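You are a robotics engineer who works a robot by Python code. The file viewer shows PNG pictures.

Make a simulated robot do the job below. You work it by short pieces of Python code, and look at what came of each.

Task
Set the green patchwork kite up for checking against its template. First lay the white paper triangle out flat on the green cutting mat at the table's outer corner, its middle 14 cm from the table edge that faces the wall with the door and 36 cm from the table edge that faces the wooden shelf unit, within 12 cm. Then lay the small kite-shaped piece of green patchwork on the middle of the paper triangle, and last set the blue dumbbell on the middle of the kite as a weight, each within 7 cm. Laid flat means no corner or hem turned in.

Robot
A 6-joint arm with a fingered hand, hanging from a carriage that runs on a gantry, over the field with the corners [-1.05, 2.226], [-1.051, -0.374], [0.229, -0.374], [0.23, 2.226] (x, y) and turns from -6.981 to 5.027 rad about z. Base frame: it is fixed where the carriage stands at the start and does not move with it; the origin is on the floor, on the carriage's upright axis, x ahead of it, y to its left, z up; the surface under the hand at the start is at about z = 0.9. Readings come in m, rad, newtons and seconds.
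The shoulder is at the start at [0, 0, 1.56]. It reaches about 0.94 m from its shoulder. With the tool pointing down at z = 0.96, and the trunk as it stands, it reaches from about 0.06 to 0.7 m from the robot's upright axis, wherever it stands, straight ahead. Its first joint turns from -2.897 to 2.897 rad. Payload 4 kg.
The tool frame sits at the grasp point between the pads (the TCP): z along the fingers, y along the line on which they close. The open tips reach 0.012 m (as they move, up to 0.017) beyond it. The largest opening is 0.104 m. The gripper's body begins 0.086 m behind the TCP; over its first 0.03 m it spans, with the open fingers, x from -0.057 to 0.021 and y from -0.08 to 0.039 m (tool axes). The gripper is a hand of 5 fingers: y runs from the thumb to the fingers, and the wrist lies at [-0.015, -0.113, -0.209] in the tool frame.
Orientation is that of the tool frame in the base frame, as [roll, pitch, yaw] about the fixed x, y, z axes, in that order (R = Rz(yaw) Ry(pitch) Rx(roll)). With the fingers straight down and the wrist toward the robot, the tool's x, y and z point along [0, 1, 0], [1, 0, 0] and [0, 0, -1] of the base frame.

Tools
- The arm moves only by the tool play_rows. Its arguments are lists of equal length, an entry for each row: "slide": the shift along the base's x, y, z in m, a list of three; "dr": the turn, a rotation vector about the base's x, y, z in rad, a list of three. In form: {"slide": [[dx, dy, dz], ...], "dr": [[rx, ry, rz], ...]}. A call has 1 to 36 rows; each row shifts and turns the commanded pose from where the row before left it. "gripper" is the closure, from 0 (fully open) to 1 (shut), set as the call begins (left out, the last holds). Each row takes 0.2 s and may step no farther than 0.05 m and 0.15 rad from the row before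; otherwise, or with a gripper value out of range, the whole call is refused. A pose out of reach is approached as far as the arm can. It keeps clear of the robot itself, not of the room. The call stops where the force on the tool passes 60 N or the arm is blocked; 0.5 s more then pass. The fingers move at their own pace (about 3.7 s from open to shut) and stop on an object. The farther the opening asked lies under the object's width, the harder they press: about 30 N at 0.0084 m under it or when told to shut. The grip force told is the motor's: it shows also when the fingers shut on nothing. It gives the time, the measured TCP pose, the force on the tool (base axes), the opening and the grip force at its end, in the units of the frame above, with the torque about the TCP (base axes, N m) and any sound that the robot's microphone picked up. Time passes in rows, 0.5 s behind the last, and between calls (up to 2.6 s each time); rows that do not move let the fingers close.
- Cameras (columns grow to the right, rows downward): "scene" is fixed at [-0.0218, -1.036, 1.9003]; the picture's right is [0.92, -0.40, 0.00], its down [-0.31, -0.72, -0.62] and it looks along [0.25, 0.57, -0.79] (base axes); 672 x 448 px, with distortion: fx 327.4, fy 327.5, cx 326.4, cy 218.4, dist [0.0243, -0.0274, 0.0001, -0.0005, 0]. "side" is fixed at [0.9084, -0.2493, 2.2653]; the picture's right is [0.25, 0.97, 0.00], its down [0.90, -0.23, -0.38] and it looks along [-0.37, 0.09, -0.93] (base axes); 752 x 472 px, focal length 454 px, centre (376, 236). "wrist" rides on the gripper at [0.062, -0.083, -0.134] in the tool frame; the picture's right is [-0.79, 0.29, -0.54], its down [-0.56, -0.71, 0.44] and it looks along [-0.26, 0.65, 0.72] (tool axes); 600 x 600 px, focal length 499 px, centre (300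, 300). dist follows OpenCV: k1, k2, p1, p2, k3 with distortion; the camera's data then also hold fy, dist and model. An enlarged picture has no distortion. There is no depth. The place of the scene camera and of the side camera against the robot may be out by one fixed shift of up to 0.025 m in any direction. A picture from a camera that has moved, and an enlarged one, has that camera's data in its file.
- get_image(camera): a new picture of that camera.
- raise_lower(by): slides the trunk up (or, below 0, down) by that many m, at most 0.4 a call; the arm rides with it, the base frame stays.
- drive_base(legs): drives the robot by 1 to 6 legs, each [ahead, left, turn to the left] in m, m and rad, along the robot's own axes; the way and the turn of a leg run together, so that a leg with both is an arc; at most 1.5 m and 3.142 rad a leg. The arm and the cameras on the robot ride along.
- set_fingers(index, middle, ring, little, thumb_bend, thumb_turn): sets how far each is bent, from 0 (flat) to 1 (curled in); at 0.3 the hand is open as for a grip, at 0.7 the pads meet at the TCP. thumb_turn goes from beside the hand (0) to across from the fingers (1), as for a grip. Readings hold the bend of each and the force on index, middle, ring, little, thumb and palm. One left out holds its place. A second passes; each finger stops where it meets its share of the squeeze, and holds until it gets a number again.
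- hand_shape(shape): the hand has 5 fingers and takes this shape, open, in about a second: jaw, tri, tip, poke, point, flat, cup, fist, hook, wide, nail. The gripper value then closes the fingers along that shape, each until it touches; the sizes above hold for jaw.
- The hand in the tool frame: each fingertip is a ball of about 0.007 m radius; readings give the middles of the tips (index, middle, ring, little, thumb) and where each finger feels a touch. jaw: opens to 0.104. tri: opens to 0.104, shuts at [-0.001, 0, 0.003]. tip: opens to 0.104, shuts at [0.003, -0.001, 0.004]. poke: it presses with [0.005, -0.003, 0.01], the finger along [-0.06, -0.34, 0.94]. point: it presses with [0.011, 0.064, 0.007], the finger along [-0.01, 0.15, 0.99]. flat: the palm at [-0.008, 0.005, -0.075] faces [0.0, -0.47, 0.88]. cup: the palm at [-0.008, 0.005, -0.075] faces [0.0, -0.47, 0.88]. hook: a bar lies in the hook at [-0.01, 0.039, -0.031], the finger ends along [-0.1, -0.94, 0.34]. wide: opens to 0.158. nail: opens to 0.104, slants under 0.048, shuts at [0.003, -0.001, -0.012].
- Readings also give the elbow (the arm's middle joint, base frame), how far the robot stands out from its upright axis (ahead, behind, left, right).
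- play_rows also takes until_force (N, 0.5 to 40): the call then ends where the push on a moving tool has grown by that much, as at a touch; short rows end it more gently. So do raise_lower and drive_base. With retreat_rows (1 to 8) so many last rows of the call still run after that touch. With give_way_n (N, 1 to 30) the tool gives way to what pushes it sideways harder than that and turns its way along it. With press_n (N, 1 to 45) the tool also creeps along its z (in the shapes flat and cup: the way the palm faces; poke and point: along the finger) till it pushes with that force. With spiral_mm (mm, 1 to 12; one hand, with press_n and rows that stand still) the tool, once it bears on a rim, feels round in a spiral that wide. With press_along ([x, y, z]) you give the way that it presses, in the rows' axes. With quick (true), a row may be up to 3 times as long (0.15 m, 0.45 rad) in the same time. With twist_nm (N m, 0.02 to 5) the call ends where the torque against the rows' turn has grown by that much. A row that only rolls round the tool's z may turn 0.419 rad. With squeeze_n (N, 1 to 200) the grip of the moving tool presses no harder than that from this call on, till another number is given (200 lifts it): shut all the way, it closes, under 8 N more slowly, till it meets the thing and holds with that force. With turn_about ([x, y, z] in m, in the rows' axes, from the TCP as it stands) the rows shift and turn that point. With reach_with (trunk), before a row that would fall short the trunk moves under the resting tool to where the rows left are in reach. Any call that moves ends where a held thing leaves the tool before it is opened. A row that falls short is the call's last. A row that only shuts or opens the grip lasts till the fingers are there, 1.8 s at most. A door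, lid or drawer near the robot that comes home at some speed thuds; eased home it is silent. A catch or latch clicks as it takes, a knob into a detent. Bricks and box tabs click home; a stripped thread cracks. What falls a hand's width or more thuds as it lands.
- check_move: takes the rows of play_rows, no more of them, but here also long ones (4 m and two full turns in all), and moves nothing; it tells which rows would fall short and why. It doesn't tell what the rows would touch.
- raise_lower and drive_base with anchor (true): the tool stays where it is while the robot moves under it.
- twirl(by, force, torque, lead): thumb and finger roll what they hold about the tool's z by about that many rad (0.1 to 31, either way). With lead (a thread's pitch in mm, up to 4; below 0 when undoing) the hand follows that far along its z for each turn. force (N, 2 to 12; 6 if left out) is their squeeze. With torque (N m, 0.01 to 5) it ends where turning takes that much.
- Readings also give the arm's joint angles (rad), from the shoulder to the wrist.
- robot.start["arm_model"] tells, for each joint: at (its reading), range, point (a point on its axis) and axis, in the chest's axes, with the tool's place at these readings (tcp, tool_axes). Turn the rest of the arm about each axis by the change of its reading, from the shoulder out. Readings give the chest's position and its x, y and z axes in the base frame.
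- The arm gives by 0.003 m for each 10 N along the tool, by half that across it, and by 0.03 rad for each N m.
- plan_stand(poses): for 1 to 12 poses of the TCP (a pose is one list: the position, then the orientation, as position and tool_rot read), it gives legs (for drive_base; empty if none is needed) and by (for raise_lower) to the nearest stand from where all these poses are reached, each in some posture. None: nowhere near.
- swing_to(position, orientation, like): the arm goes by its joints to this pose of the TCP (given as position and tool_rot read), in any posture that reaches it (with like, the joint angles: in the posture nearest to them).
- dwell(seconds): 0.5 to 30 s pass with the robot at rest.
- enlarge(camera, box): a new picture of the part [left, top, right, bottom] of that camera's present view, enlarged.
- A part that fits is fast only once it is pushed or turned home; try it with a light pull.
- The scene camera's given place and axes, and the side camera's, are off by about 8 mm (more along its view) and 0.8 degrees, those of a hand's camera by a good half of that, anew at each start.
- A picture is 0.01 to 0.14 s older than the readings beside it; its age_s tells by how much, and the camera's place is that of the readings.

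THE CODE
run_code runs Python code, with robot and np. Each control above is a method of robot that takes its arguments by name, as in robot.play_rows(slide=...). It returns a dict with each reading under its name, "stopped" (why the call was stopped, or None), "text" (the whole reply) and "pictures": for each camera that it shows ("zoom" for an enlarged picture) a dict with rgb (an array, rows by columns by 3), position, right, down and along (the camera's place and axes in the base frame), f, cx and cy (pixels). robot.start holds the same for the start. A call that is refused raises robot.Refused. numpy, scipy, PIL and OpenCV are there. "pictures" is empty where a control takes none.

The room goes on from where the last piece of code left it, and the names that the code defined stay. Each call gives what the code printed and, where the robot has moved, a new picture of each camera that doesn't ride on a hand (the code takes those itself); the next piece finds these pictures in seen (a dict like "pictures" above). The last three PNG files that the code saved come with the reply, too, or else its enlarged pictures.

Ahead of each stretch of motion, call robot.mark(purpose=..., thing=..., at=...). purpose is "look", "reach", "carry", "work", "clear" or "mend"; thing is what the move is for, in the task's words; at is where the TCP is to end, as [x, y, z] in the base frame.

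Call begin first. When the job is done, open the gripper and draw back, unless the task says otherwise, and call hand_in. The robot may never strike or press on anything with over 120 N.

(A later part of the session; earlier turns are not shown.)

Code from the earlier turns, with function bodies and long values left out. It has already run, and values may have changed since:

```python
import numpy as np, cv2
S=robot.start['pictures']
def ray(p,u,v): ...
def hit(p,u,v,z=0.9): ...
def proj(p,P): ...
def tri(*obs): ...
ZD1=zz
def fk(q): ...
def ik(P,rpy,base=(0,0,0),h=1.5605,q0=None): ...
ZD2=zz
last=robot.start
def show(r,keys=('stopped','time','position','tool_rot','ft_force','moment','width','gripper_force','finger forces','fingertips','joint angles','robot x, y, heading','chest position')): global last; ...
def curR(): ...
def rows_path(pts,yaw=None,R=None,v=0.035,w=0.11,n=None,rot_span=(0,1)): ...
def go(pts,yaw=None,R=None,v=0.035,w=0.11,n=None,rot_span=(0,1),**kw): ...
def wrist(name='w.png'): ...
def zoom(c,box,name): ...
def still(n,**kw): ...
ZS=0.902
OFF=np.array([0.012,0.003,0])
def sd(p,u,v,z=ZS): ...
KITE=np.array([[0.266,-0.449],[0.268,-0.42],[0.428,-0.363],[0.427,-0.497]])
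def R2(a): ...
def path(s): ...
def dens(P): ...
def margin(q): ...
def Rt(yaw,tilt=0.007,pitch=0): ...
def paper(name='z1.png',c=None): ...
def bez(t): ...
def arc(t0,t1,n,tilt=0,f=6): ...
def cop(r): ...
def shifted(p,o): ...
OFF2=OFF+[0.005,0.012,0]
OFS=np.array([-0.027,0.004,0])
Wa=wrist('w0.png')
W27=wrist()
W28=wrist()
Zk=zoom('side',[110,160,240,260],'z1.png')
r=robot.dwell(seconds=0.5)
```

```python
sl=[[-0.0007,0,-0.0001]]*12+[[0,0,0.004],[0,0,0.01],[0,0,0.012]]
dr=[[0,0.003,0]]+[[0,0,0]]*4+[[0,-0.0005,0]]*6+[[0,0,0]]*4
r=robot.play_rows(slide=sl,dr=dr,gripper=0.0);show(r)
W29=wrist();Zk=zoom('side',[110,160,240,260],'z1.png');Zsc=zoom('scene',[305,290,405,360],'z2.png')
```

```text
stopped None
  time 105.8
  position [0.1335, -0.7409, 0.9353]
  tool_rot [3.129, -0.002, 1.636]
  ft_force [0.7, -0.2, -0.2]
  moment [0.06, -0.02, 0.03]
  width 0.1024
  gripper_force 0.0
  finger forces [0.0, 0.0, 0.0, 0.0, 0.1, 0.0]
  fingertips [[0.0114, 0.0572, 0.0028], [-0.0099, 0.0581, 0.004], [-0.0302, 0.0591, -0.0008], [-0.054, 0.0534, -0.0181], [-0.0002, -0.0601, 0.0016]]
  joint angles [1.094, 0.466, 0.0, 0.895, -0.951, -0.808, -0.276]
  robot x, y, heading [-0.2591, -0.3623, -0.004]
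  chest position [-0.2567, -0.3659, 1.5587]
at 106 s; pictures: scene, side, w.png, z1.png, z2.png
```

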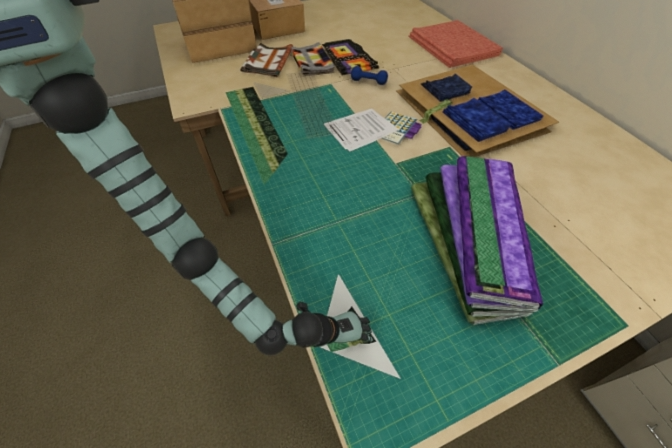

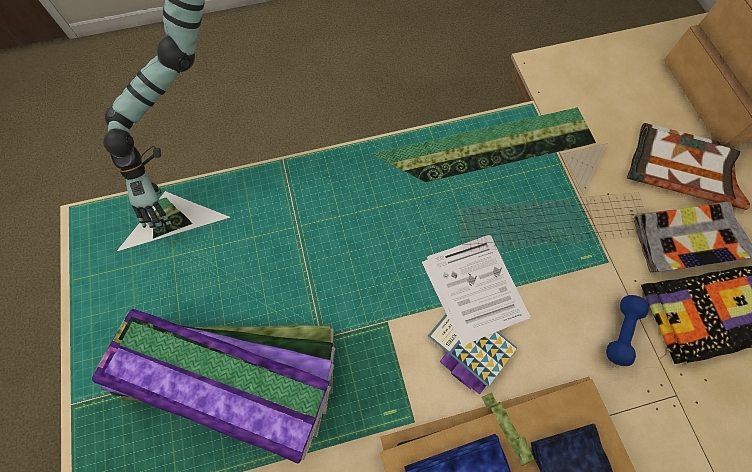

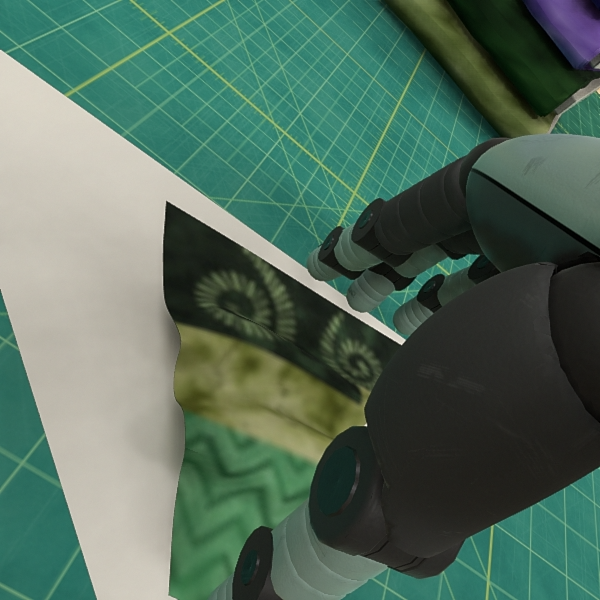

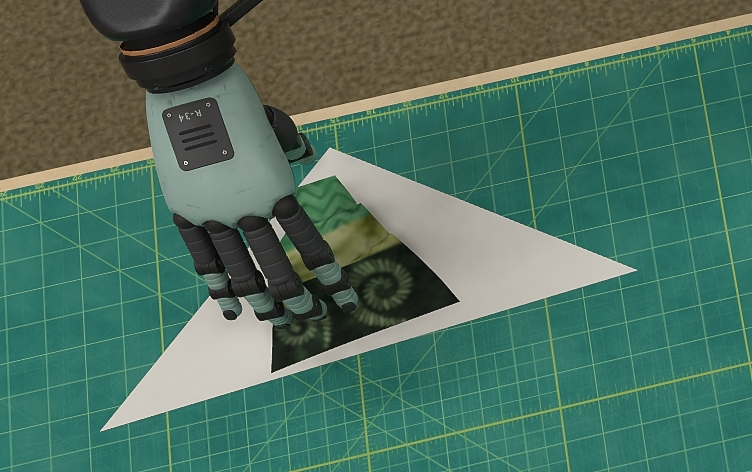

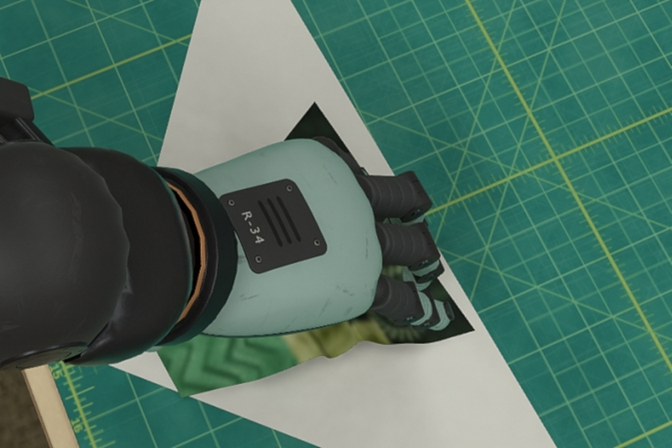

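```python
Zo=shifted(Zk,OFF2);Zq=shifted(Zsc,OFS)
a,b,c=[hit(Zo,*q,0.904) for q in [(335,176),(459,301),(271,373)]];d,e=[hit(Zq,*q,0.904) for q in [(186,396),(474,332)]]
print(a,b,c,d,e,np.linalg.norm(a-b),np.linalg.norm(d-e),np.linalg.norm(b-c))
print('wrist',[hit(W29,*q,0.904) for q in [(166,201),(169,596),(402,345)]])
print('paper',[hit(Zo,*q,ZS) for q in [(330,147),(637,270),(100,431)]])
zoom('scene',[325,330,375,363],'z2.png');zoom('wrist',[130,270,380,520],'w.png');
```

```text
[ 0.0758 -0.741   0.904 ] [ 0.1954 -0.6656  0.904 ] [ 0.2174 -0.7956  0.904 ] [ 0.0793 -0.7743  0.904 ] [ 0.2138 -0.8012  0.904 ] 0.14136012537444628 0.137151144276417 0.1318037402940765
wrist [array([ 0.1972, -0.6618,  0.904 ]), array([ 0.0727, -0.7397,  0.904 ]), array([ 0.2191, -0.7951,  0.904 ])]
paper [array([ 0.0502, -0.7433,  0.902 ]), array([ 0.2016, -0.5435,  0.902 ]), array([ 0.2304, -0.9115,  0.902 ])]
at 106 s; pictures: z2.png, w.png
```

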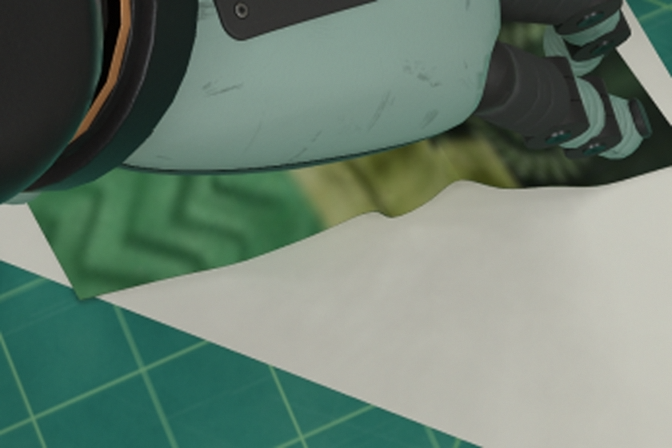

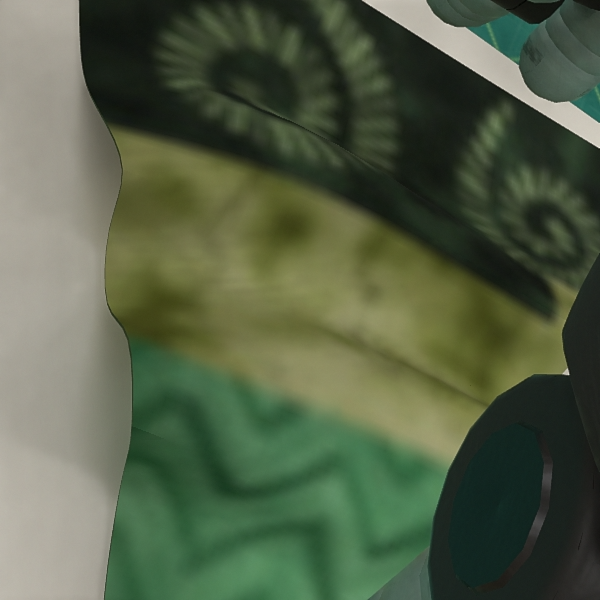

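```python
robot.mark(purpose='work',thing='green patchwork kite',at=[0.141,-0.742,0.914])
go([[0.142,-0.742,0.928],[0.144,-0.742,0.917]],R=Rt(np.pi/2+0.18,0.010),n=7,gripper=0.24)
r=still(6,press_n=7);print('cop',cop(r))
yaw=r['tool_rot'][2];tl=float(np.clip(-cop(r)*0.12,-0.005,0.005)) if r['ft_force'][2]>3 else 0
sl=[[-0.0006,0,-0.0001]]*6+[[0,0,0.004],[0,0,0.012],[0,0,0.016]]
dr=[[tl*np.cos(yaw),tl*np.sin(yaw),0]]+[[0,0,0]]*8
r=robot.play_rows(slide=sl,dr=np.array(dr).tolist(),gripper=0.0);show(r)
W30=wrist();Zk=zoom('side',[110,160,240,260],'z1.png');Zsc=zoom('scene',[305,290,405,360],'z2.png')
```

```text
stopped None
  time 108.3
  position [0.1418, -0.7419, 0.9179]
  tool_rot [3.131, 0.001, 1.752]
  ft_force [-0.2, -0.2, 0.7]
  moment [0.01, -0.04, -0.02]
  width 0.078
  gripper_force 0.1
  finger forces [0.0, 0.0, 0.1, 0.1, 0.0, 0.0]
  fingertips [[0.0097, 0.0468, 0.0041], [-0.0098, 0.046, 0.0042], [-0.0296, 0.0468, 0.0004], [-0.0515, 0.0434, -0.0128], [0.0, -0.0463, 0.0025]]
  joint angles [1.079, 0.581, 0.0, 0.625, -0.906, -0.738, -0.48]
  robot x, y, heading [-0.2591, -0.3623, -0.004]
  chest position [-0.2568, -0.3659, 1.5587]

  stopped None
  time 110.0
  position [0.1437, -0.7427, 0.9146]
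  tool_rot [3.131, 0.003, 1.754]
  ft_force [-0.3, 1.6, 8.5]
  moment [-0.06, 0.19, -0.03]
  width 0.0813
  gripper_force 5.2
  finger forces [0.0, 0.0, 0.0, 0.1, 0.0, 0.1]
  fingertips [[0.0097, 0.0468, 0.0041], [-0.0098, 0.046, 0.0042], [-0.0296, 0.0468, 0.0004], [-0.0515, 0.0434, -0.0128], [0.0004, -0.0479, 0.003]]
  joint angles [1.075, 0.593, 0.0, 0.586, -0.883, -0.723, -0.51]
  robot x, y, heading [-0.2591, -0.3623, -0.004]
  chest position [-0.2566, -0.3659, 1.5587]

cop -0.023385465237638698
  stopped None
  time 113.2
  position [0.1389, -0.7411, 0.9425]
  tool_rot [3.131, 0.001, 1.752]
  ft_force [0.7, -1.1, 0.2]
  moment [0.03, 0.01, 0.0]
  width 0.099
  gripper_force 0.1
  finger forces [0.0, 0.1, 0.0, 0.0, 0.0, 0.0]
  fingertips [[0.0105, 0.0579, 0.003], [-0.011, 0.0588, 0.0033], [-0.0303, 0.0594, 0.0009], [-0.0538, 0.0513, -0.0164], [-0.0001, -0.0592, 0.0021]]
  joint angles [1.093, 0.543, 0.0, 0.777, -1.009, -0.808, -0.353]
  robot x, y, heading [-0.2591, -0.3623, -0.004]
  chest position [-0.2567, -0.3659, 1.5587]
at 113 s; pictures: scene, side, w.png, z1.png, z2.png
```

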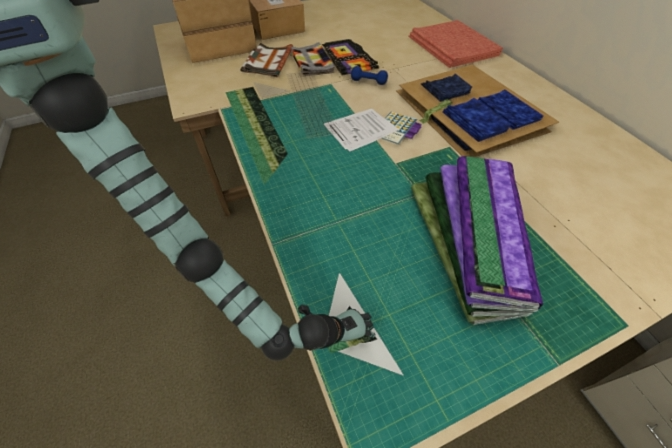

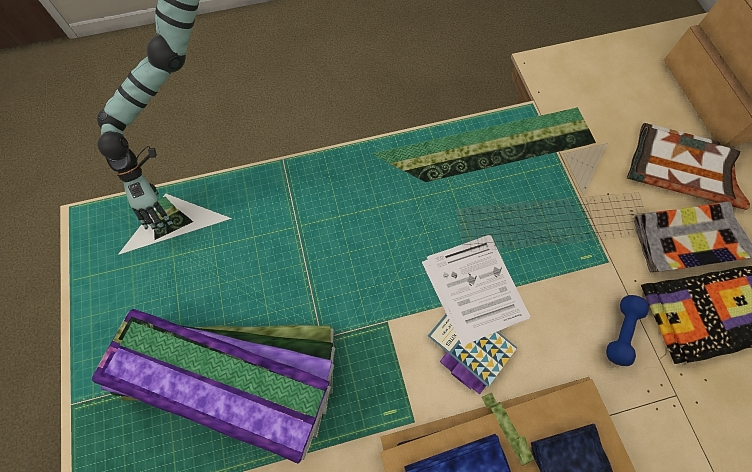

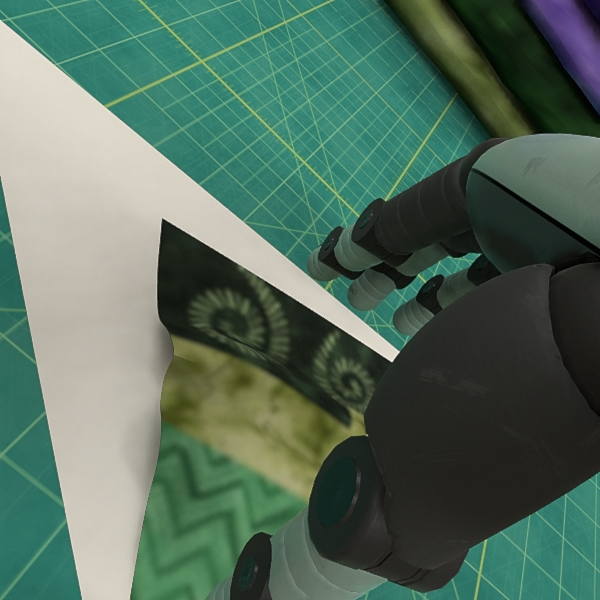

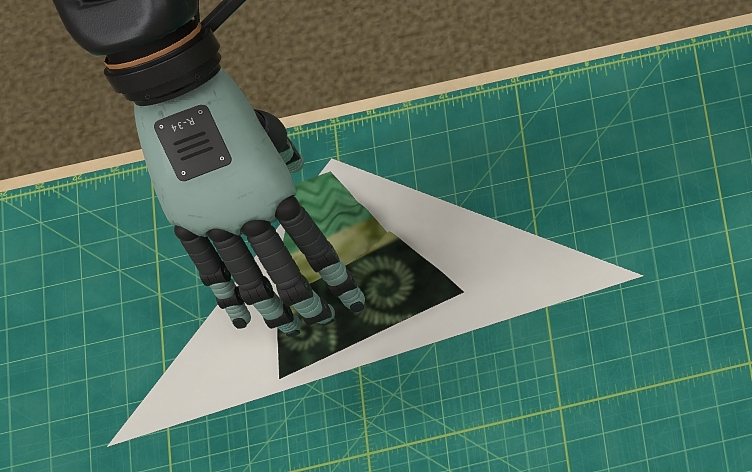

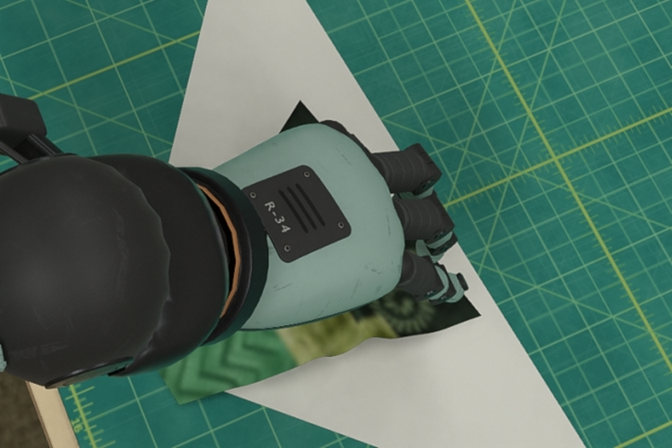

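```python
robot.mark(purpose='mend',thing='green patchwork kite',at=[0.148,-0.740,0.914])
go([[0.144,-0.7415,0.920]],R=Rt(np.pi/2+0.18,0.009),n=6,gripper=0.35)
dz=0.9125-last['position'][2]
sl=[[0,0,dz*0.62],[0,0,dz*0.38]]+[[0.0005,0.0002,-0.00005]]*8+[[0,0,0.004],[0,0,0.012],[0,0,0.016]]
r=robot.play_rows(slide=sl,dr=[[0,0,0]]*len(sl),gripper=0.0);show(r)
W31=wrist();Zk=zoom('side',[110,160,240,260],'z1.png');Zsc=zoom('scene',[305,290,405,360],'z2.png')
```

```text
stopped None
  time 114.9
  position [0.1435, -0.7425, 0.9186]
  tool_rot [3.131, 0.001, 1.752]
  ft_force [0.1, 0.4, 0.0]
  moment [0.03, 0.01, 0.01]
  width 0.0675
  gripper_force 0.1
  finger forces [0.0, 0.0, 0.1, 0.1, 0.0, 0.1]
  fingertips [[0.0086, 0.0417, 0.0035], [-0.0094, 0.0415, 0.0036], [-0.03, 0.042, 0.002], [-0.0522, 0.0407, -0.012], [0.0001, -0.0426, 0.0032]]
  joint angles [1.075, 0.586, 0.0, 0.62, -0.904, -0.738, -0.478]
  robot x, y, heading [-0.2591, -0.3623, -0.004]
  chest position [-0.2567, -0.3659, 1.5587]

  stopped None
  time 118.0
  position [0.1476, -0.7399, 0.9436]
  tool_rot [3.136, 0.001, 1.75]
  ft_force [-0.3, -0.4, 0.3]
  moment [-0.02, -0.01, 0.01]
  width 0.0989
  gripper_force 0.0
  finger forces [0.1, 0.0, 0.0, 0.1, 0.1, 0.0]
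  fingertips [[0.0109, 0.0579, 0.0029], [-0.0096, 0.0591, 0.0038], [-0.0307, 0.059, 0.0006], [-0.0537, 0.0546, -0.0174], [-0.0008, -0.0609, 0.0012]]
  joint angles [1.072, 0.557, 0.0, 0.768, -0.99, -0.81, -0.346]
  robot x, y, heading [-0.2591, -0.3623, -0.004]
  chest position [-0.2567, -0.3659, 1.5587]
at 118 s; pictures: scene, side, w.png, z1.png, z2.png
```

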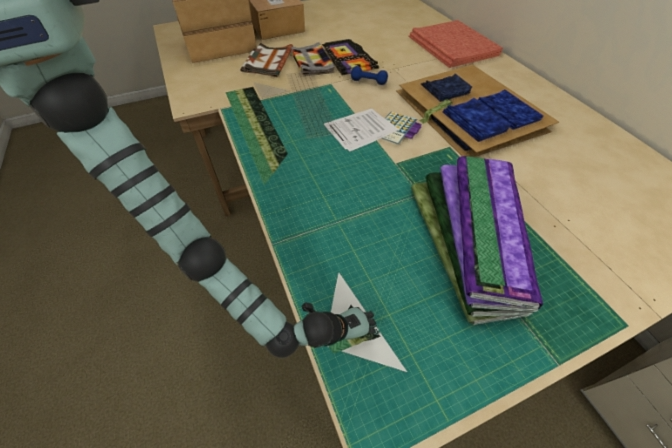

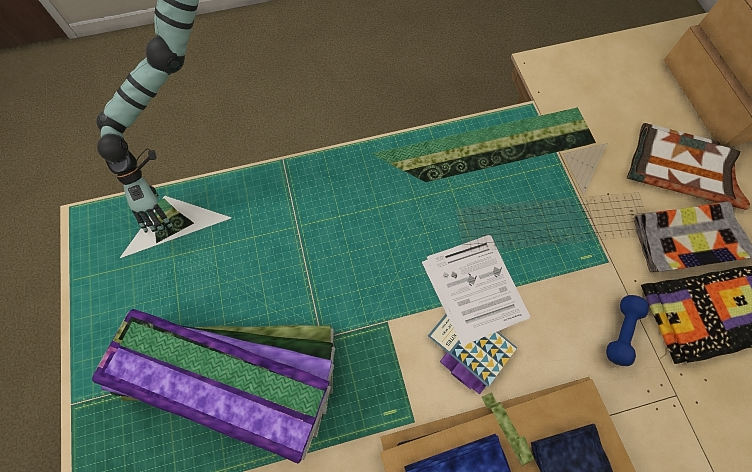

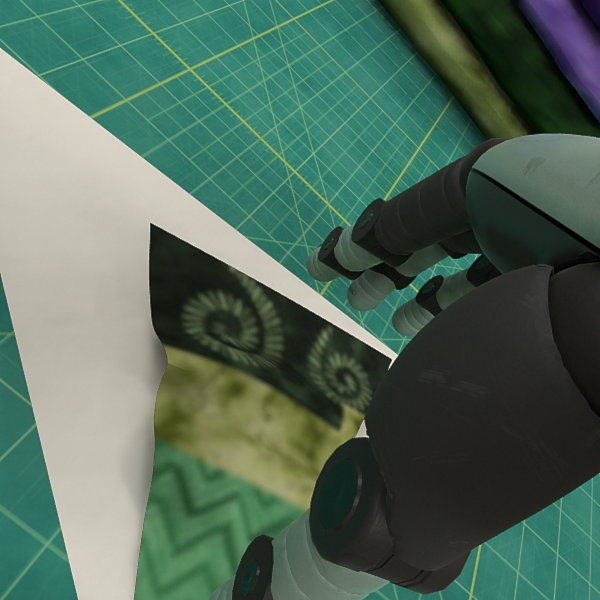

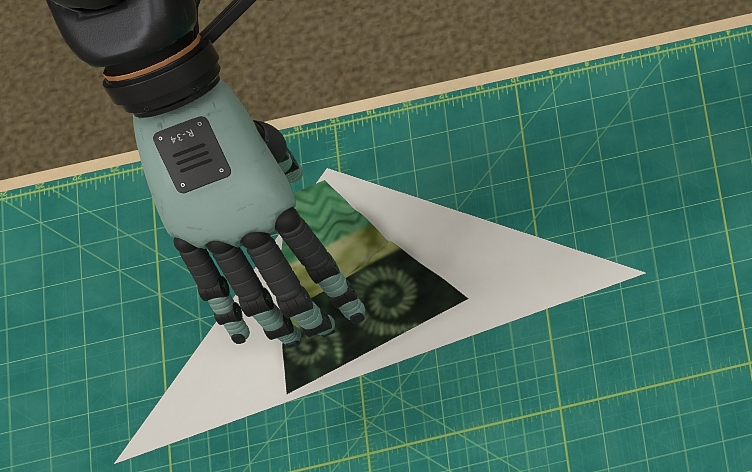

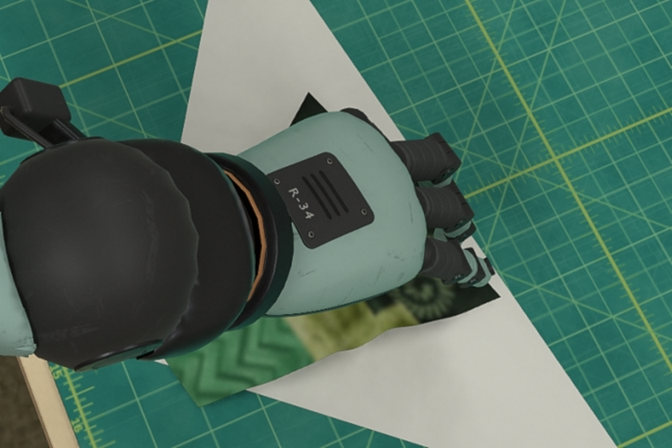

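```python
Zo=shifted(Zk,OFF2);Zq=shifted(Zsc,OFS)
a,b,c=[hit(Zo,*q,0.904) for q in [(326,181),(467,298),(287,394)]];d,e=[hit(Zq,*q,0.904) for q in [(201,406),(501,295)]]
print(a,b,c,d,e,np.linalg.norm(a-b),np.linalg.norm(d-e))
for zc in (0.925,0.935):
    h1,h2=hit(shifted(ZD1,OFF),354,146,zc),hit(shifted(ZD1,OFF),302,327,zc);g1,g2=hit(shifted(ZD2,OFS),223,194,zc),hit(shifted(ZD2,OFS),436,228,zc)
    print(zc,h1,h2,np.linalg.norm(h1-h2),np.arctan2(*(h2-h1)[1::-1]),'|',g1,g2,np.linalg.norm(g1-g2),np.arctan2(*(g2-g1)[1::-1]))
dist=(h1-ZD1['position'])@ZD1['along'];print('m/px side',dist/ZD1['f']);print('m/px scene',((g1+g2)/2-ZD2['position'])@ZD2['along']/ZD2['f'])
print('quilt',[sd(ZD1,*q,0.915) for q in [(380,57),(510,370)]],'card',[sd(S['side'],*q,0.93) for q in [(590,378),(381,434)]],'book',sd(S['side'],519,352),'sheets',sd(S['side'],529,318))
```

```text
[ 0.0783 -0.7475  0.904 ] [ 0.1945 -0.66    0.904 ] [ 0.2358 -0.7861  0.904 ] [ 0.0837 -0.781   0.904 ] [ 0.2336 -0.7912  0.904 ] 0.1455041266107085 0.1502436436299156
0.925 [0.8066 0.5823 0.925 ] [0.9202 0.4837 0.925 ] 0.15044266499041234 -0.7146231431912367 | [0.8385 0.5822 0.925 ] [0.952  0.4838 0.925 ] 0.15021797380772245 -0.7145653544246958
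0.935 [0.8075 0.5761 0.935 ] [0.9202 0.4783 0.935 ] 0.14932020983119115 -0.7146231431912365 | [0.8294 0.5657 0.935 ] [0.9417 0.4683 0.935 ] 0.1486777505553104 -0.7145653544246955
m/px side 0.000753350147298884
m/px scene 0.0006809023021833339
quilt [array([0.7462, 0.6405, 0.915 ]), array([0.9865, 0.6228, 0.915 ])] card [array([0.9611, 0.3654, 0.93  ]), array([ 0.9539, -0.241 ,  0.93  ])] book [0.8424 0.2073 0.902 ] sheets [0.7557 0.2732 0.902 ]
at 118 s; pictures: none, as the robot has not moved
```

```python
DB=np.array([0.872,0.526]);YD=np.pi-0.7146
for by in [0.45,0.35,0.25]:
    for h in [1.5,1.45,1.40,1.35]:
        out=[]
        for z_ in [0.92,1.02]:
            q,e,zs=ik([*DB,z_],[np.pi,0,YD],(0.225,by,0),h,[0,0.5,0,1.0,-0.6,-0.8,0]);out.append((q.round(2).tolist(),round(e,3),round(margin(q),2),zs))
        print(by,h,out)
print(robot.plan_stand(poses=[[*DB,0.92,np.pi,0,YD],[*DB,1.02,np.pi,0,YD]])['text'])
```

```text
0.45 1.5 [([0.11, 0.93, 0.0, 0.16, -0.63, -0.58, -0.47], 0.002, 0.13, [1.305, 1.159, 1.13]), ([0.15, 0.79, 0.0, 0.8, -1.02, -0.93, 0.02], 0.0, 0.44, [1.262, 1.229, 1.229])]
0.45 1.45 [([0.13, 0.79, 0.0, 0.63, -0.85, -0.83, -0.19], 0.0, 0.6, [1.211, 1.137, 1.129]), ([0.16, 0.83, 0.0, 0.89, -1.21, -0.99, 0.24], 0.0, 0.26, [1.225, 1.225, 1.229])]
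0.45 1.4 [([0.15, 0.79, 0.0, 0.8, -1.02, -0.93, 0.02], 0.0, 0.44, [1.162, 1.129, 1.129]), ([0.17, 0.9, 0.0, 0.93, -1.39, -1.02, 0.44], 0.0, 0.07, [1.197, 1.226, 1.229])]
0.45 1.35 [([0.16, 0.83, 0.0, 0.89, -1.21, -0.99, 0.24], 0.0, 0.26, [1.125, 1.125, 1.129]), ([0.16, 1.01, 0.0, 0.88, -1.47, -1.03, 0.54], 0.013, 0.0, [1.181, 1.221, 1.224])]
0.35 1.5 [([-0.07, 0.92, 0.0, 0.18, -0.52, -0.55, -0.38], 0.001, 0.15, [1.304, 1.16, 1.13]), ([-0.04, 0.77, 0.0, 0.84, -0.86, -0.95, 0.05], 0.0, 0.61, [1.256, 1.227, 1.229])]
0.35 1.45 [([-0.05, 0.77, 0.0, 0.67, -0.7, -0.83, -0.14], 0.0, 0.63, [1.207, 1.137, 1.129]), ([-0.02, 0.81, 0.0, 0.93, -1.04, -1.03, 0.25], 0.0, 0.43, [1.218, 1.222, 1.229])]
0.35 1.4 [([-0.04, 0.77, 0.0, 0.84, -0.86, -0.95, 0.05], 0.0, 0.61, [1.156, 1.127, 1.129]), ([-0.01, 0.88, 0.0, 0.98, -1.23, -1.07, 0.46], 0.0, 0.24, [1.189, 1.222, 1.229])]
0.35 1.35 [([-0.02, 0.81, 0.0, 0.93, -1.04, -1.03, 0.25], 0.0, 0.43, [1.118, 1.122, 1.129]), ([-0.01, 0.97, 0.0, 0.98, -1.42, -1.1, 0.66], 0.0, 0.05, [1.168, 1.225, 1.229])]
0.25 1.5 [([-0.26, 0.93, 0.0, 0.2, -0.39, -0.52, -0.3], 0.014, 0.16, [1.305, 1.166, 1.135]), ([-0.23, 0.82, 0.0, 0.74, -0.62, -0.91, -0.01], 0.0, 0.7, [1.271, 1.23, 1.229])]
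0.25 1.45 [([-0.24, 0.87, 0.0, 0.48, -0.49, -0.73, -0.17], 0.0, 0.44, [1.236, 1.145, 1.129]), ([-0.21, 0.84, 0.0, 0.86, -0.77, -1.03, 0.15], 0.0, 0.69, [1.227, 1.222, 1.229])]
0.25 1.4 [([-0.23, 0.82, 0.0, 0.74, -0.62, -0.91, -0.01], 0.0, 0.7, [1.171, 1.13, 1.129]), ([-0.2, 0.89, 0.0, 0.93, -0.95, -1.1, 0.34], 0.0, 0.51, [1.194, 1.218, 1.229])]
0.25 1.35 [([-0.21, 0.84, 0.0, 0.86, -0.77, -1.03, 0.15], 0.0, 0.69, [1.127, 1.122, 1.129]), ([-0.18, 0.98, 0.0, 0.94, -1.14, -1.15, 0.54], 0.0, 0.33, [1.17, 1.218, 1.229])]
legs: [[0.4806, 0.7491, 0.0]]
by: -0.2
at 118 s; pictures: scene, side
```

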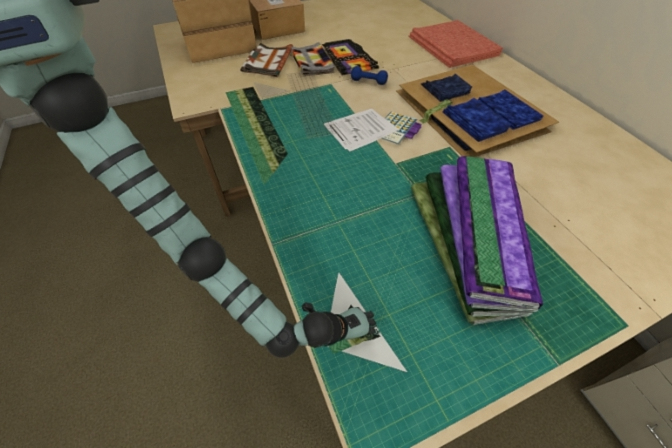

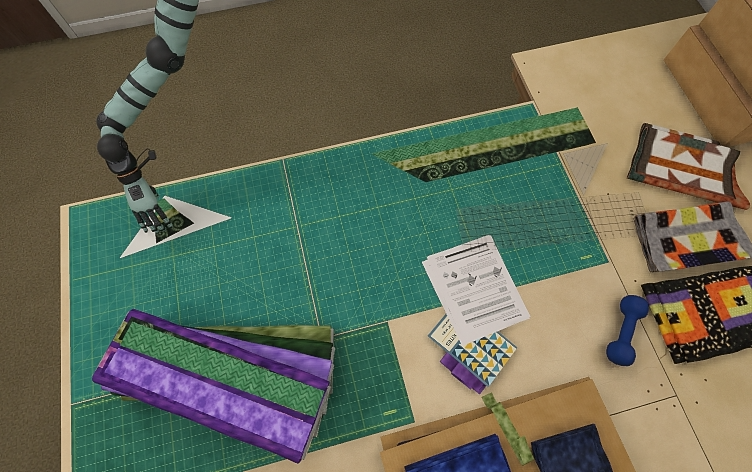

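```python
pts=[[0.175,-0.69,1.0],[0.29,-0.47,1.09],[0.375,-0.203,1.135]]
sl,dr=rows_path(pts,R=Rt(YD,0),v=0.042,rot_span=(0.25,1))
c=robot.check_move(slide=sl,dr=dr);print(c['text'])
if 'would fall short' not in c['text']:
    robot.mark(purpose='reach',thing='blue dumbbell',at=[0.867,0.53,0.92])
    show(robot.play_rows(slide=sl,dr=dr,gripper=0.0,squeeze_n=45))
    show(robot.drive_base(legs=[[0.478,0.717,0]]))
    show(robot.raise_lower(by=-0.12))
    W32=wrist();Zk=zoom('side',[110,170,240,270],'z1.png');Zsc=zoom('scene',[300,265,440,380],'z2.png')
```

```text
every row is in reach
fingertips at the last pose, as now bent (base frame): [[0.406, -0.153, 1.133], [0.422, -0.166, 1.132], [0.438, -0.179, 1.135], [0.454, -0.198, 1.154], [0.337, -0.249, 1.135]]
  stopped None
  time 122.4
  position [0.3748, -0.2037, 1.1371]
  tool_rot [-3.136, 0.002, 2.426]
  ft_force [0.6, -0.1, 0.4]
  moment [-0.02, 0.0, 0.01]
  width 0.0989
  gripper_force 0.1
  finger forces [0.0, 0.0, 0.1, 0.1, 0.1, 0.1]
  fingertips [[0.0109, 0.0579, 0.0029], [-0.0096, 0.0591, 0.0038], [-0.0307, 0.059, 0.0006], [-0.0537, 0.0546, -0.0174], [-0.0008, -0.0609, 0.0012]]
  joint angles [0.003, 0.784, 0.0, 1.016, -1.161, -1.054, 0.354]
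  robot x, y, heading [-0.2591, -0.3623, -0.004]
  chest position [-0.2568, -0.3659, 1.5587]

  stopped None
  time 126.8
  position [0.8561, 0.5161, 1.1377]
  tool_rot [-3.136, 0.002, 2.426]
  ft_force [0.3, 0.5, 0.5]
  moment [0.0, 0.03, -0.03]
  width 0.0989
  gripper_force 0.1
  finger forces [0.0, 0.0, 0.0, 0.0, 0.0, 0.0]
  fingertips [[0.0109, 0.0579, 0.0029], [-0.0096, 0.0591, 0.0038], [-0.0307, 0.059, 0.0006], [-0.0537, 0.0546, -0.0174], [-0.0008, -0.0609, 0.0012]]
  joint angles [0.003, 0.782, 0.0, 1.018, -1.161, -1.054, 0.354]
  robot x, y, heading [0.221, 0.3532, -0.005]
  chest position [0.2236, 0.3556, 1.5589]

  stopped None
  time 128.8
  position [0.8562, 0.5157, 1.0178]
  tool_rot [-3.138, 0.002, 2.426]
  ft_force [-0.1, -0.6, -0.3]
  moment [0.01, 0.01, -0.03]
  width 0.0989
  gripper_force 0.1
  finger forces [0.0, 0.0, 0.0, 0.1, 0.0, 0.1]
  fingertips [[0.0109, 0.0579, 0.0029], [-0.0096, 0.0591, 0.0038], [-0.0307, 0.059, 0.0006], [-0.0537, 0.0546, -0.0174], [-0.0008, -0.0609, 0.0012]]
  joint angles [0.005, 0.784, 0.0, 1.016, -1.161, -1.052, 0.354]
  robot x, y, heading [0.2208, 0.3529, -0.005]
  chest position [0.2234, 0.3546, 1.4391]
at 129 s; pictures: scene, side, w.png, z1.png, z2.png
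```

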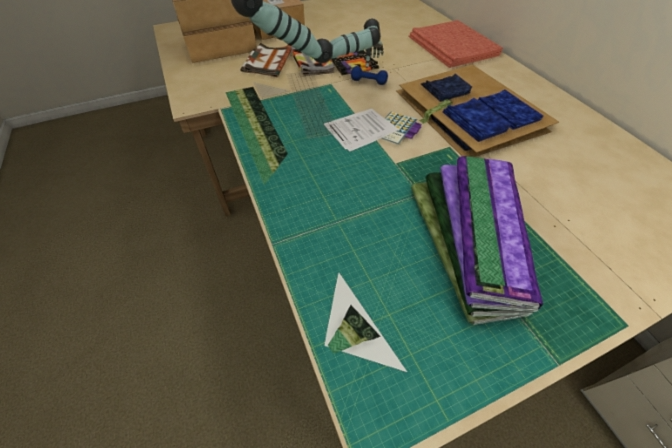

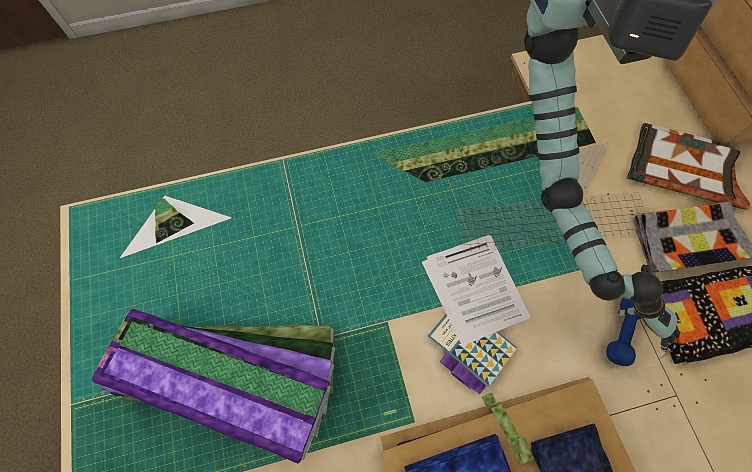

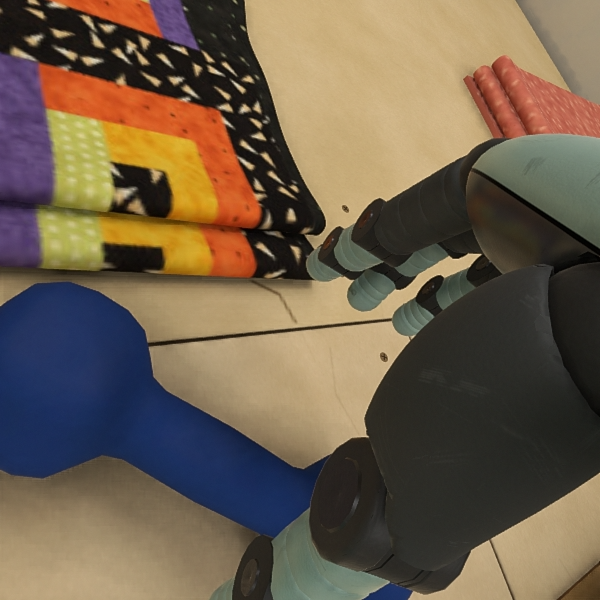

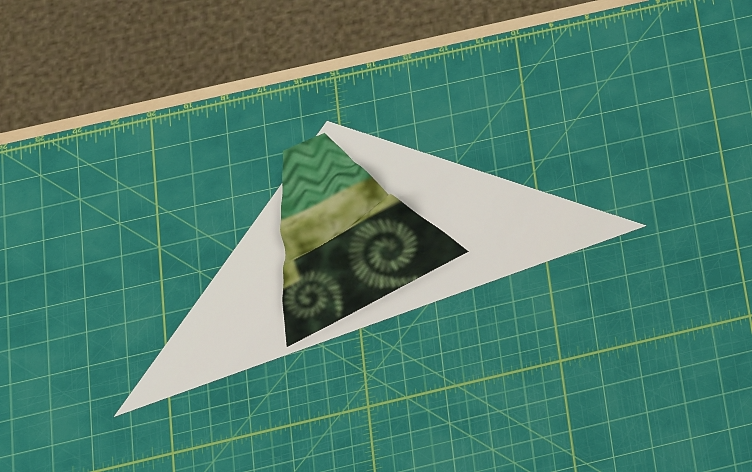

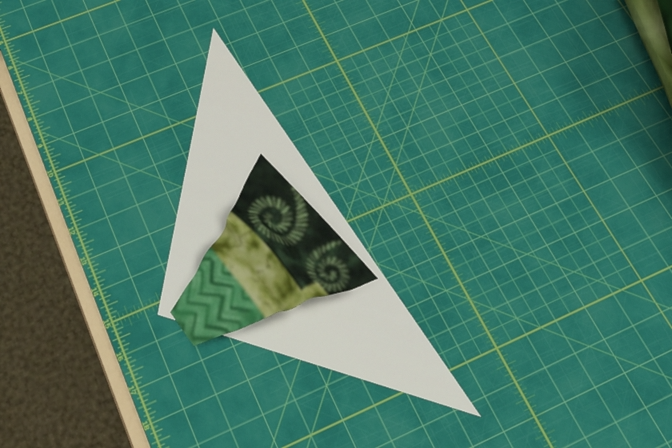

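```python
Zo=shifted(Zk,OFF2)
KQ=np.array([hit(Zo,*q,0.904)[:2] for q in [(284,151),(325,134),(468,251),(287,347)]]);PQ=np.array([hit(Zo,*q,ZS)[:2] for q in [(326,121),(646,226),(114,416)]])
M=cv2.moments((KQ*1000).astype(np.float32));KC=np.array([M['m10'],M['m01']])/M['m00']/1000
print('kite',KQ,KC,M['m00']/1e6,'flat',cv2.contourArea((KITE*1000).astype(np.float32))/1e6,'paper',PQ.mean(0))
ax=(KQ[2]+KQ[3]-KQ[0]-KQ[1])/2;print('axis',np.arctan2(ax[1],ax[0]),np.linalg.norm(ax),KQ.mean(0))
o=[hit(W32,*a,0.9)-hit(ZD1,*b,0.9) for a,b in [((384,357),(460,453)),((345,208),(538,411))]];print(o)
o2=[hit(W32,*a,0.9)-hit(ZD2,*b,0.9) for a,b in [((384,357),(504,184)),((345,208),(443,143))]];print(o2)
Z3=shifted(ZD1,o[0]);Z4=shifted(ZD2,o2[0])
print(tri((W32,54,380),(Z3,354,146),(Z4,223,194)),tri((Z3,302,327),(Z4,436,228)))
for zc in (0.93,0.936): print([hit(W32,*q,zc) for q in [(54,380),(140,420),(215,465),(285,503)]])
print('quilt edge',hit(W32,0,268,0.903),hit(W32,310,280,0.903))
```

```text
kite [[ 0.0846 -0.7773]
 [ 0.0783 -0.7482]
 [ 0.1949 -0.6594]
 [ 0.2359 -0.7861]] [ 0.1627 -0.7387] 0.011391415846971795 flat 0.013074 paper [ 0.1762 -0.7295]
axis 0.29035208150117825 0.1398145633800301 [ 0.1484 -0.7427]
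[array([ 0.0149, -0.0106, -0.    ]), array([0.0474, 0.0536, 0.    ])]
[array([-0.045 ,  0.0026,  0.    ]), array([-0.0138,  0.0677,  0.    ])]
(array([0.8074, 0.5603, 0.9368]), [0.004940953222553115, 0.0033217910963933063, 0.0018466794129447513]) (array([0.9228, 0.4646, 0.936 ]), [0.0005665118774227433, 0.0005665118774228131])
[array([0.8038, 0.5614, 0.93  ]), array([0.8359, 0.5378, 0.93  ]), array([0.866 , 0.5104, 0.93  ]), array([0.8972, 0.4843, 0.93  ])]
[array([0.8025, 0.5596, 0.936 ]), array([0.8338, 0.5366, 0.936 ]), array([0.863, 0.51 , 0.936]), array([0.8934, 0.4846, 0.936 ])]
quilt edge [0.7932 0.6297 0.903 ] [0.9857 0.6191 0.903 ]
at 129 s; pictures: none, as the robot has not moved
```

```python
robot.mark(purpose='reach',thing='blue dumbbell',at=[0.8545,0.518,0.921])
r=go([[0.8545,0.518,0.97],[0.8545,0.518,0.921]],R=Rt(2.43,0),n=12,gripper=0.15)
W33=wrist('w0.png')
if r['stopped'] is None and np.linalg.norm(r['ft_force'])<4:
    r=still(3,gripper=1.0,squeeze_n=45);print(r['text'])
W34=wrist();zoom('scene',[330,40,420,100],'z2.png');
```

```text
stopped None
  time 131.8
  position [0.8547, 0.519, 0.9188]
  tool_rot [-3.138, 0.002, 2.426]
  ft_force [-1.3, 0.2, 0.3]
  moment [0.03, 0.0, -0.01]
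  width 0.0883
  gripper_force 0.0
  finger forces [0.0, 0.0, 0.1, 0.0, 0.0, 0.0]
  fingertips [[0.0099, 0.0508, 0.0043], [-0.0097, 0.0516, 0.0039], [-0.0304, 0.0523, 0.0012], [-0.0533, 0.0486, -0.0145], [-0.0003, -0.0522, 0.0031]]
  joint angles [-0.028, 0.702, 0.0, 0.834, -0.796, -0.906, -0.044]
  robot x, y, heading [0.2208, 0.3529, -0.005]
  chest position [0.2235, 0.3546, 1.439]

  stopped None
  time 135.6
  position [0.8539, 0.5188, 0.9177]
  tool_rot [-3.141, -0.003, 2.428]
  ft_force [2.9, 0.6, -0.1]
  moment [0.17, -0.03, 0.08]
  width 0.009
  gripper_force 30.0
  finger forces [21.8, 5.0, 3.2, 1.8, 34.0, 0.1]
  fingertips [[0.0065, 0.0102, 0.0033], [-0.0101, 0.0057, 0.003], [-0.0267, 0.0126, -0.0003], [-0.0467, 0.0199, -0.012], [-0.0001, -0.0137, 0.0023]]
  joint angles [-0.024, 0.703, 0.0, 0.824, -0.799, -0.895, -0.047]
  robot x, y, heading [0.2208, 0.3529, -0.005]
  chest position [0.2236, 0.3546, 1.439]

time: 135.6
position: [0.8539, 0.5188, 0.9177]
tool_rot: [-3.141, -0.003, 2.428]
ft_force: [2.9, 0.6, -0.1]
mean force: [0.72, 0.61, -0.08]
moment: [0.17, -0.03, 0.08]
width: 0.009
gripper_force: 30.0
shape: jaw
bend: [0.68, 0.7, 0.67, 0.61, 0.63, 1.0]
finger forces: [21.8, 5.0, 3.2, 1.8, 34.0, 0.1]
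fingertips: [[0.0065, 0.0102, 0.0033], [-0.0101, 0.0057, 0.003], [-0.0267, 0.0126, -0.0003], [-0.0467, 0.0199, -0.012], [-0.0001, -0.0137, 0.0023]]
touch: [[0.0076, 0.0139, -0.0129], [-0.0103, 0.0081, -0.0032], [-0.0269, 0.0094, -0.005], [-0.0478, 0.0148, -0.0136], [-0.0002, -0.0144, -0.0102]]
joint angles: [-0.024, 0.703, 0.0, 0.824, -0.799, -0.895, -0.047]
elbow: [0.495, 0.3621, 1.1745]
joints allow a turn about the tool's z of: [1.571, -0.175]
trunk travel left (down, up): [-0.39, 0.208]
robot x, y, heading: [0.2208, 0.3529, -0.005]
stands out: [0.701, 0.094, 0.209, 0.101]
chest position: [0.2236, 0.3546, 1.439]
chest axes: [[1.0, -0.0037, 0.0001], [0.0037, 1.0, 0.0], [-0.0001, 0.0, 1.0]]
stops so far: 1, the hardest at 90 N
at 136 s; pictures: scene, side, w0.png, w.png, z2.png
```

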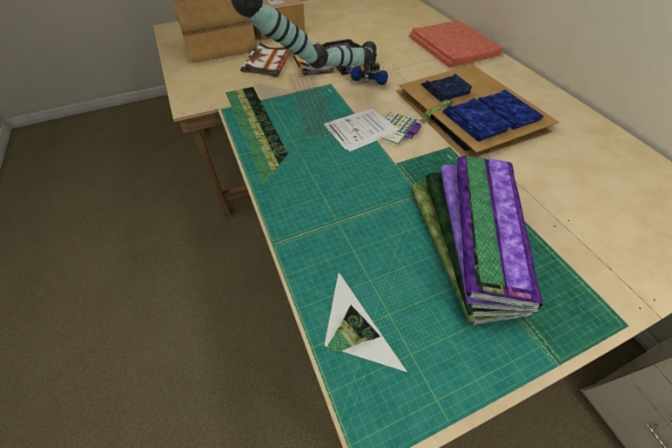

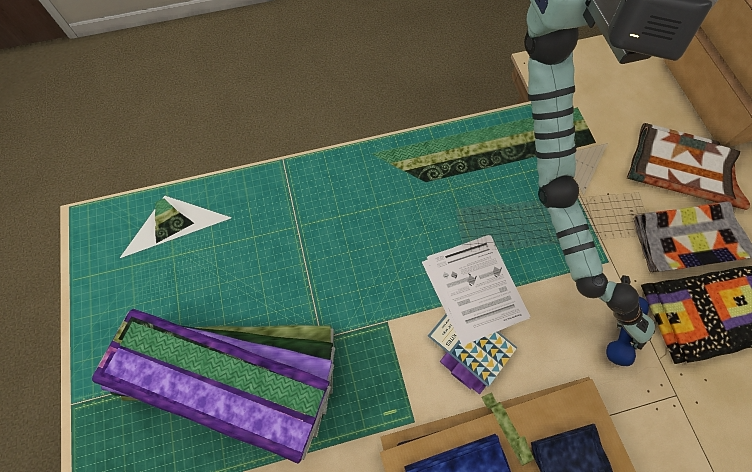

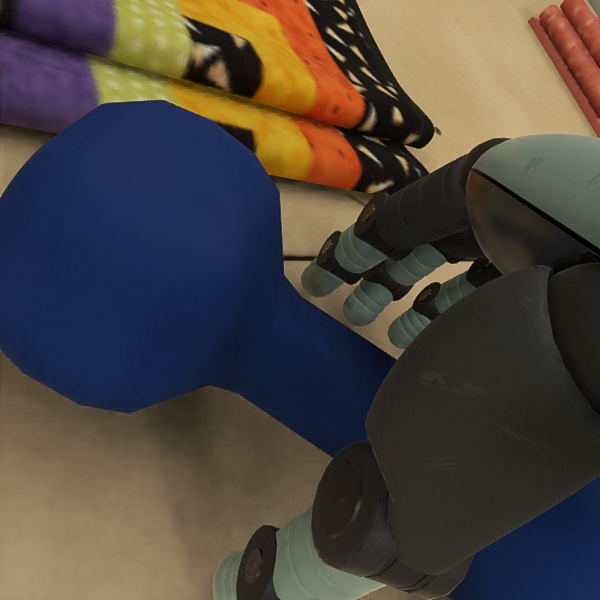

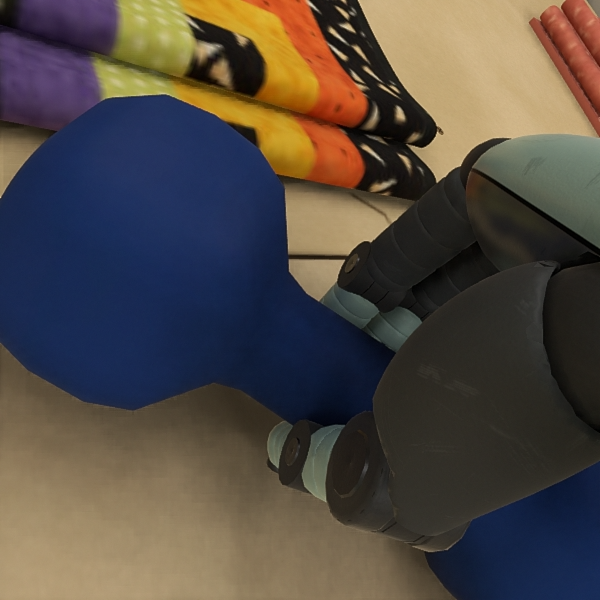

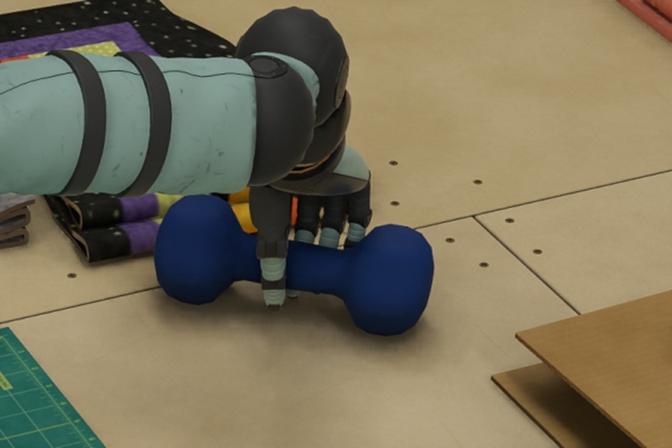

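```python
robot.mark(purpose='carry',thing='blue dumbbell',at=[0.16,-0.739,0.922])
r=go([[0.853,0.518,0.945],[0.84,0.50,0.995]],n=9);print(r['text'])
W35=wrist();zoom('scene',[325,25,415,95],'z2.png');
```

```text
stopped None
  time 138.3
  position [0.8424, 0.5018, 0.9976]
  tool_rot [-3.139, -0.003, 2.426]
  ft_force [0.1, 0.3, -17.7]
  moment [0.12, 0.18, 0.02]
  width 0.0093
  gripper_force 30.1
  finger forces [23.4, 3.8, 5.3, 1.9, 31.1, 0.1]
  fingertips [[0.0064, 0.0078, 0.0031], [-0.01, 0.0025, 0.0009], [-0.0269, 0.0113, -0.0001], [-0.0471, 0.0207, -0.012], [0.0001, -0.0077, -0.0014]]
  joint angles [0.035, 0.728, 0.0, 1.065, -1.18, -1.038, 0.344]
  robot x, y, heading [0.2208, 0.3529, -0.005]
  chest position [0.2232, 0.3544, 1.4397]

time: 138.3
position: [0.8424, 0.5018, 0.9976]
tool_rot: [-3.139, -0.003, 2.426]
ft_force: [0.1, 0.3, -17.7]
moment: [0.12, 0.18, 0.02]
width: 0.0093
gripper_force: 30.1
shape: jaw
bend: [0.7, 0.72, 0.67, 0.6, 0.64, 1.0]
finger forces: [23.4, 3.8, 5.3, 1.9, 31.1, 0.1]
fingertips: [[0.0064, 0.0078, 0.0031], [-0.01, 0.0025, 0.0009], [-0.0269, 0.0113, -0.0001], [-0.0471, 0.0207, -0.012], [0.0001, -0.0077, -0.0014]]
touch: [[0.0076, 0.0173, -0.0228], [-0.0116, 0.007, -0.0076], [-0.0282, 0.0114, -0.0051], [-0.0471, 0.0169, -0.0123], [-0.0009, -0.0159, -0.0209]]
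joint angles: [0.035, 0.728, 0.0, 1.065, -1.18, -1.038, 0.344]
elbow: [0.5031, 0.3427, 1.1844]
joints allow a turn about the tool's z of: [0.524, -0.524]
trunk travel left (down, up): [-0.39, 0.208]
robot x, y, heading: [0.2208, 0.3529, -0.005]
stands out: [0.688, 0.094, 0.191, 0.102]
chest position: [0.2232, 0.3544, 1.4397]
chest axes: [[1.0, -0.0036, -0.0011], [0.0036, 1.0, -0.0002], [0.0011, 0.0002, 1.0]]
stops so far: 1, the hardest at 90 N
at 138 s; pictures: scene, side, w.png, z2.png
```

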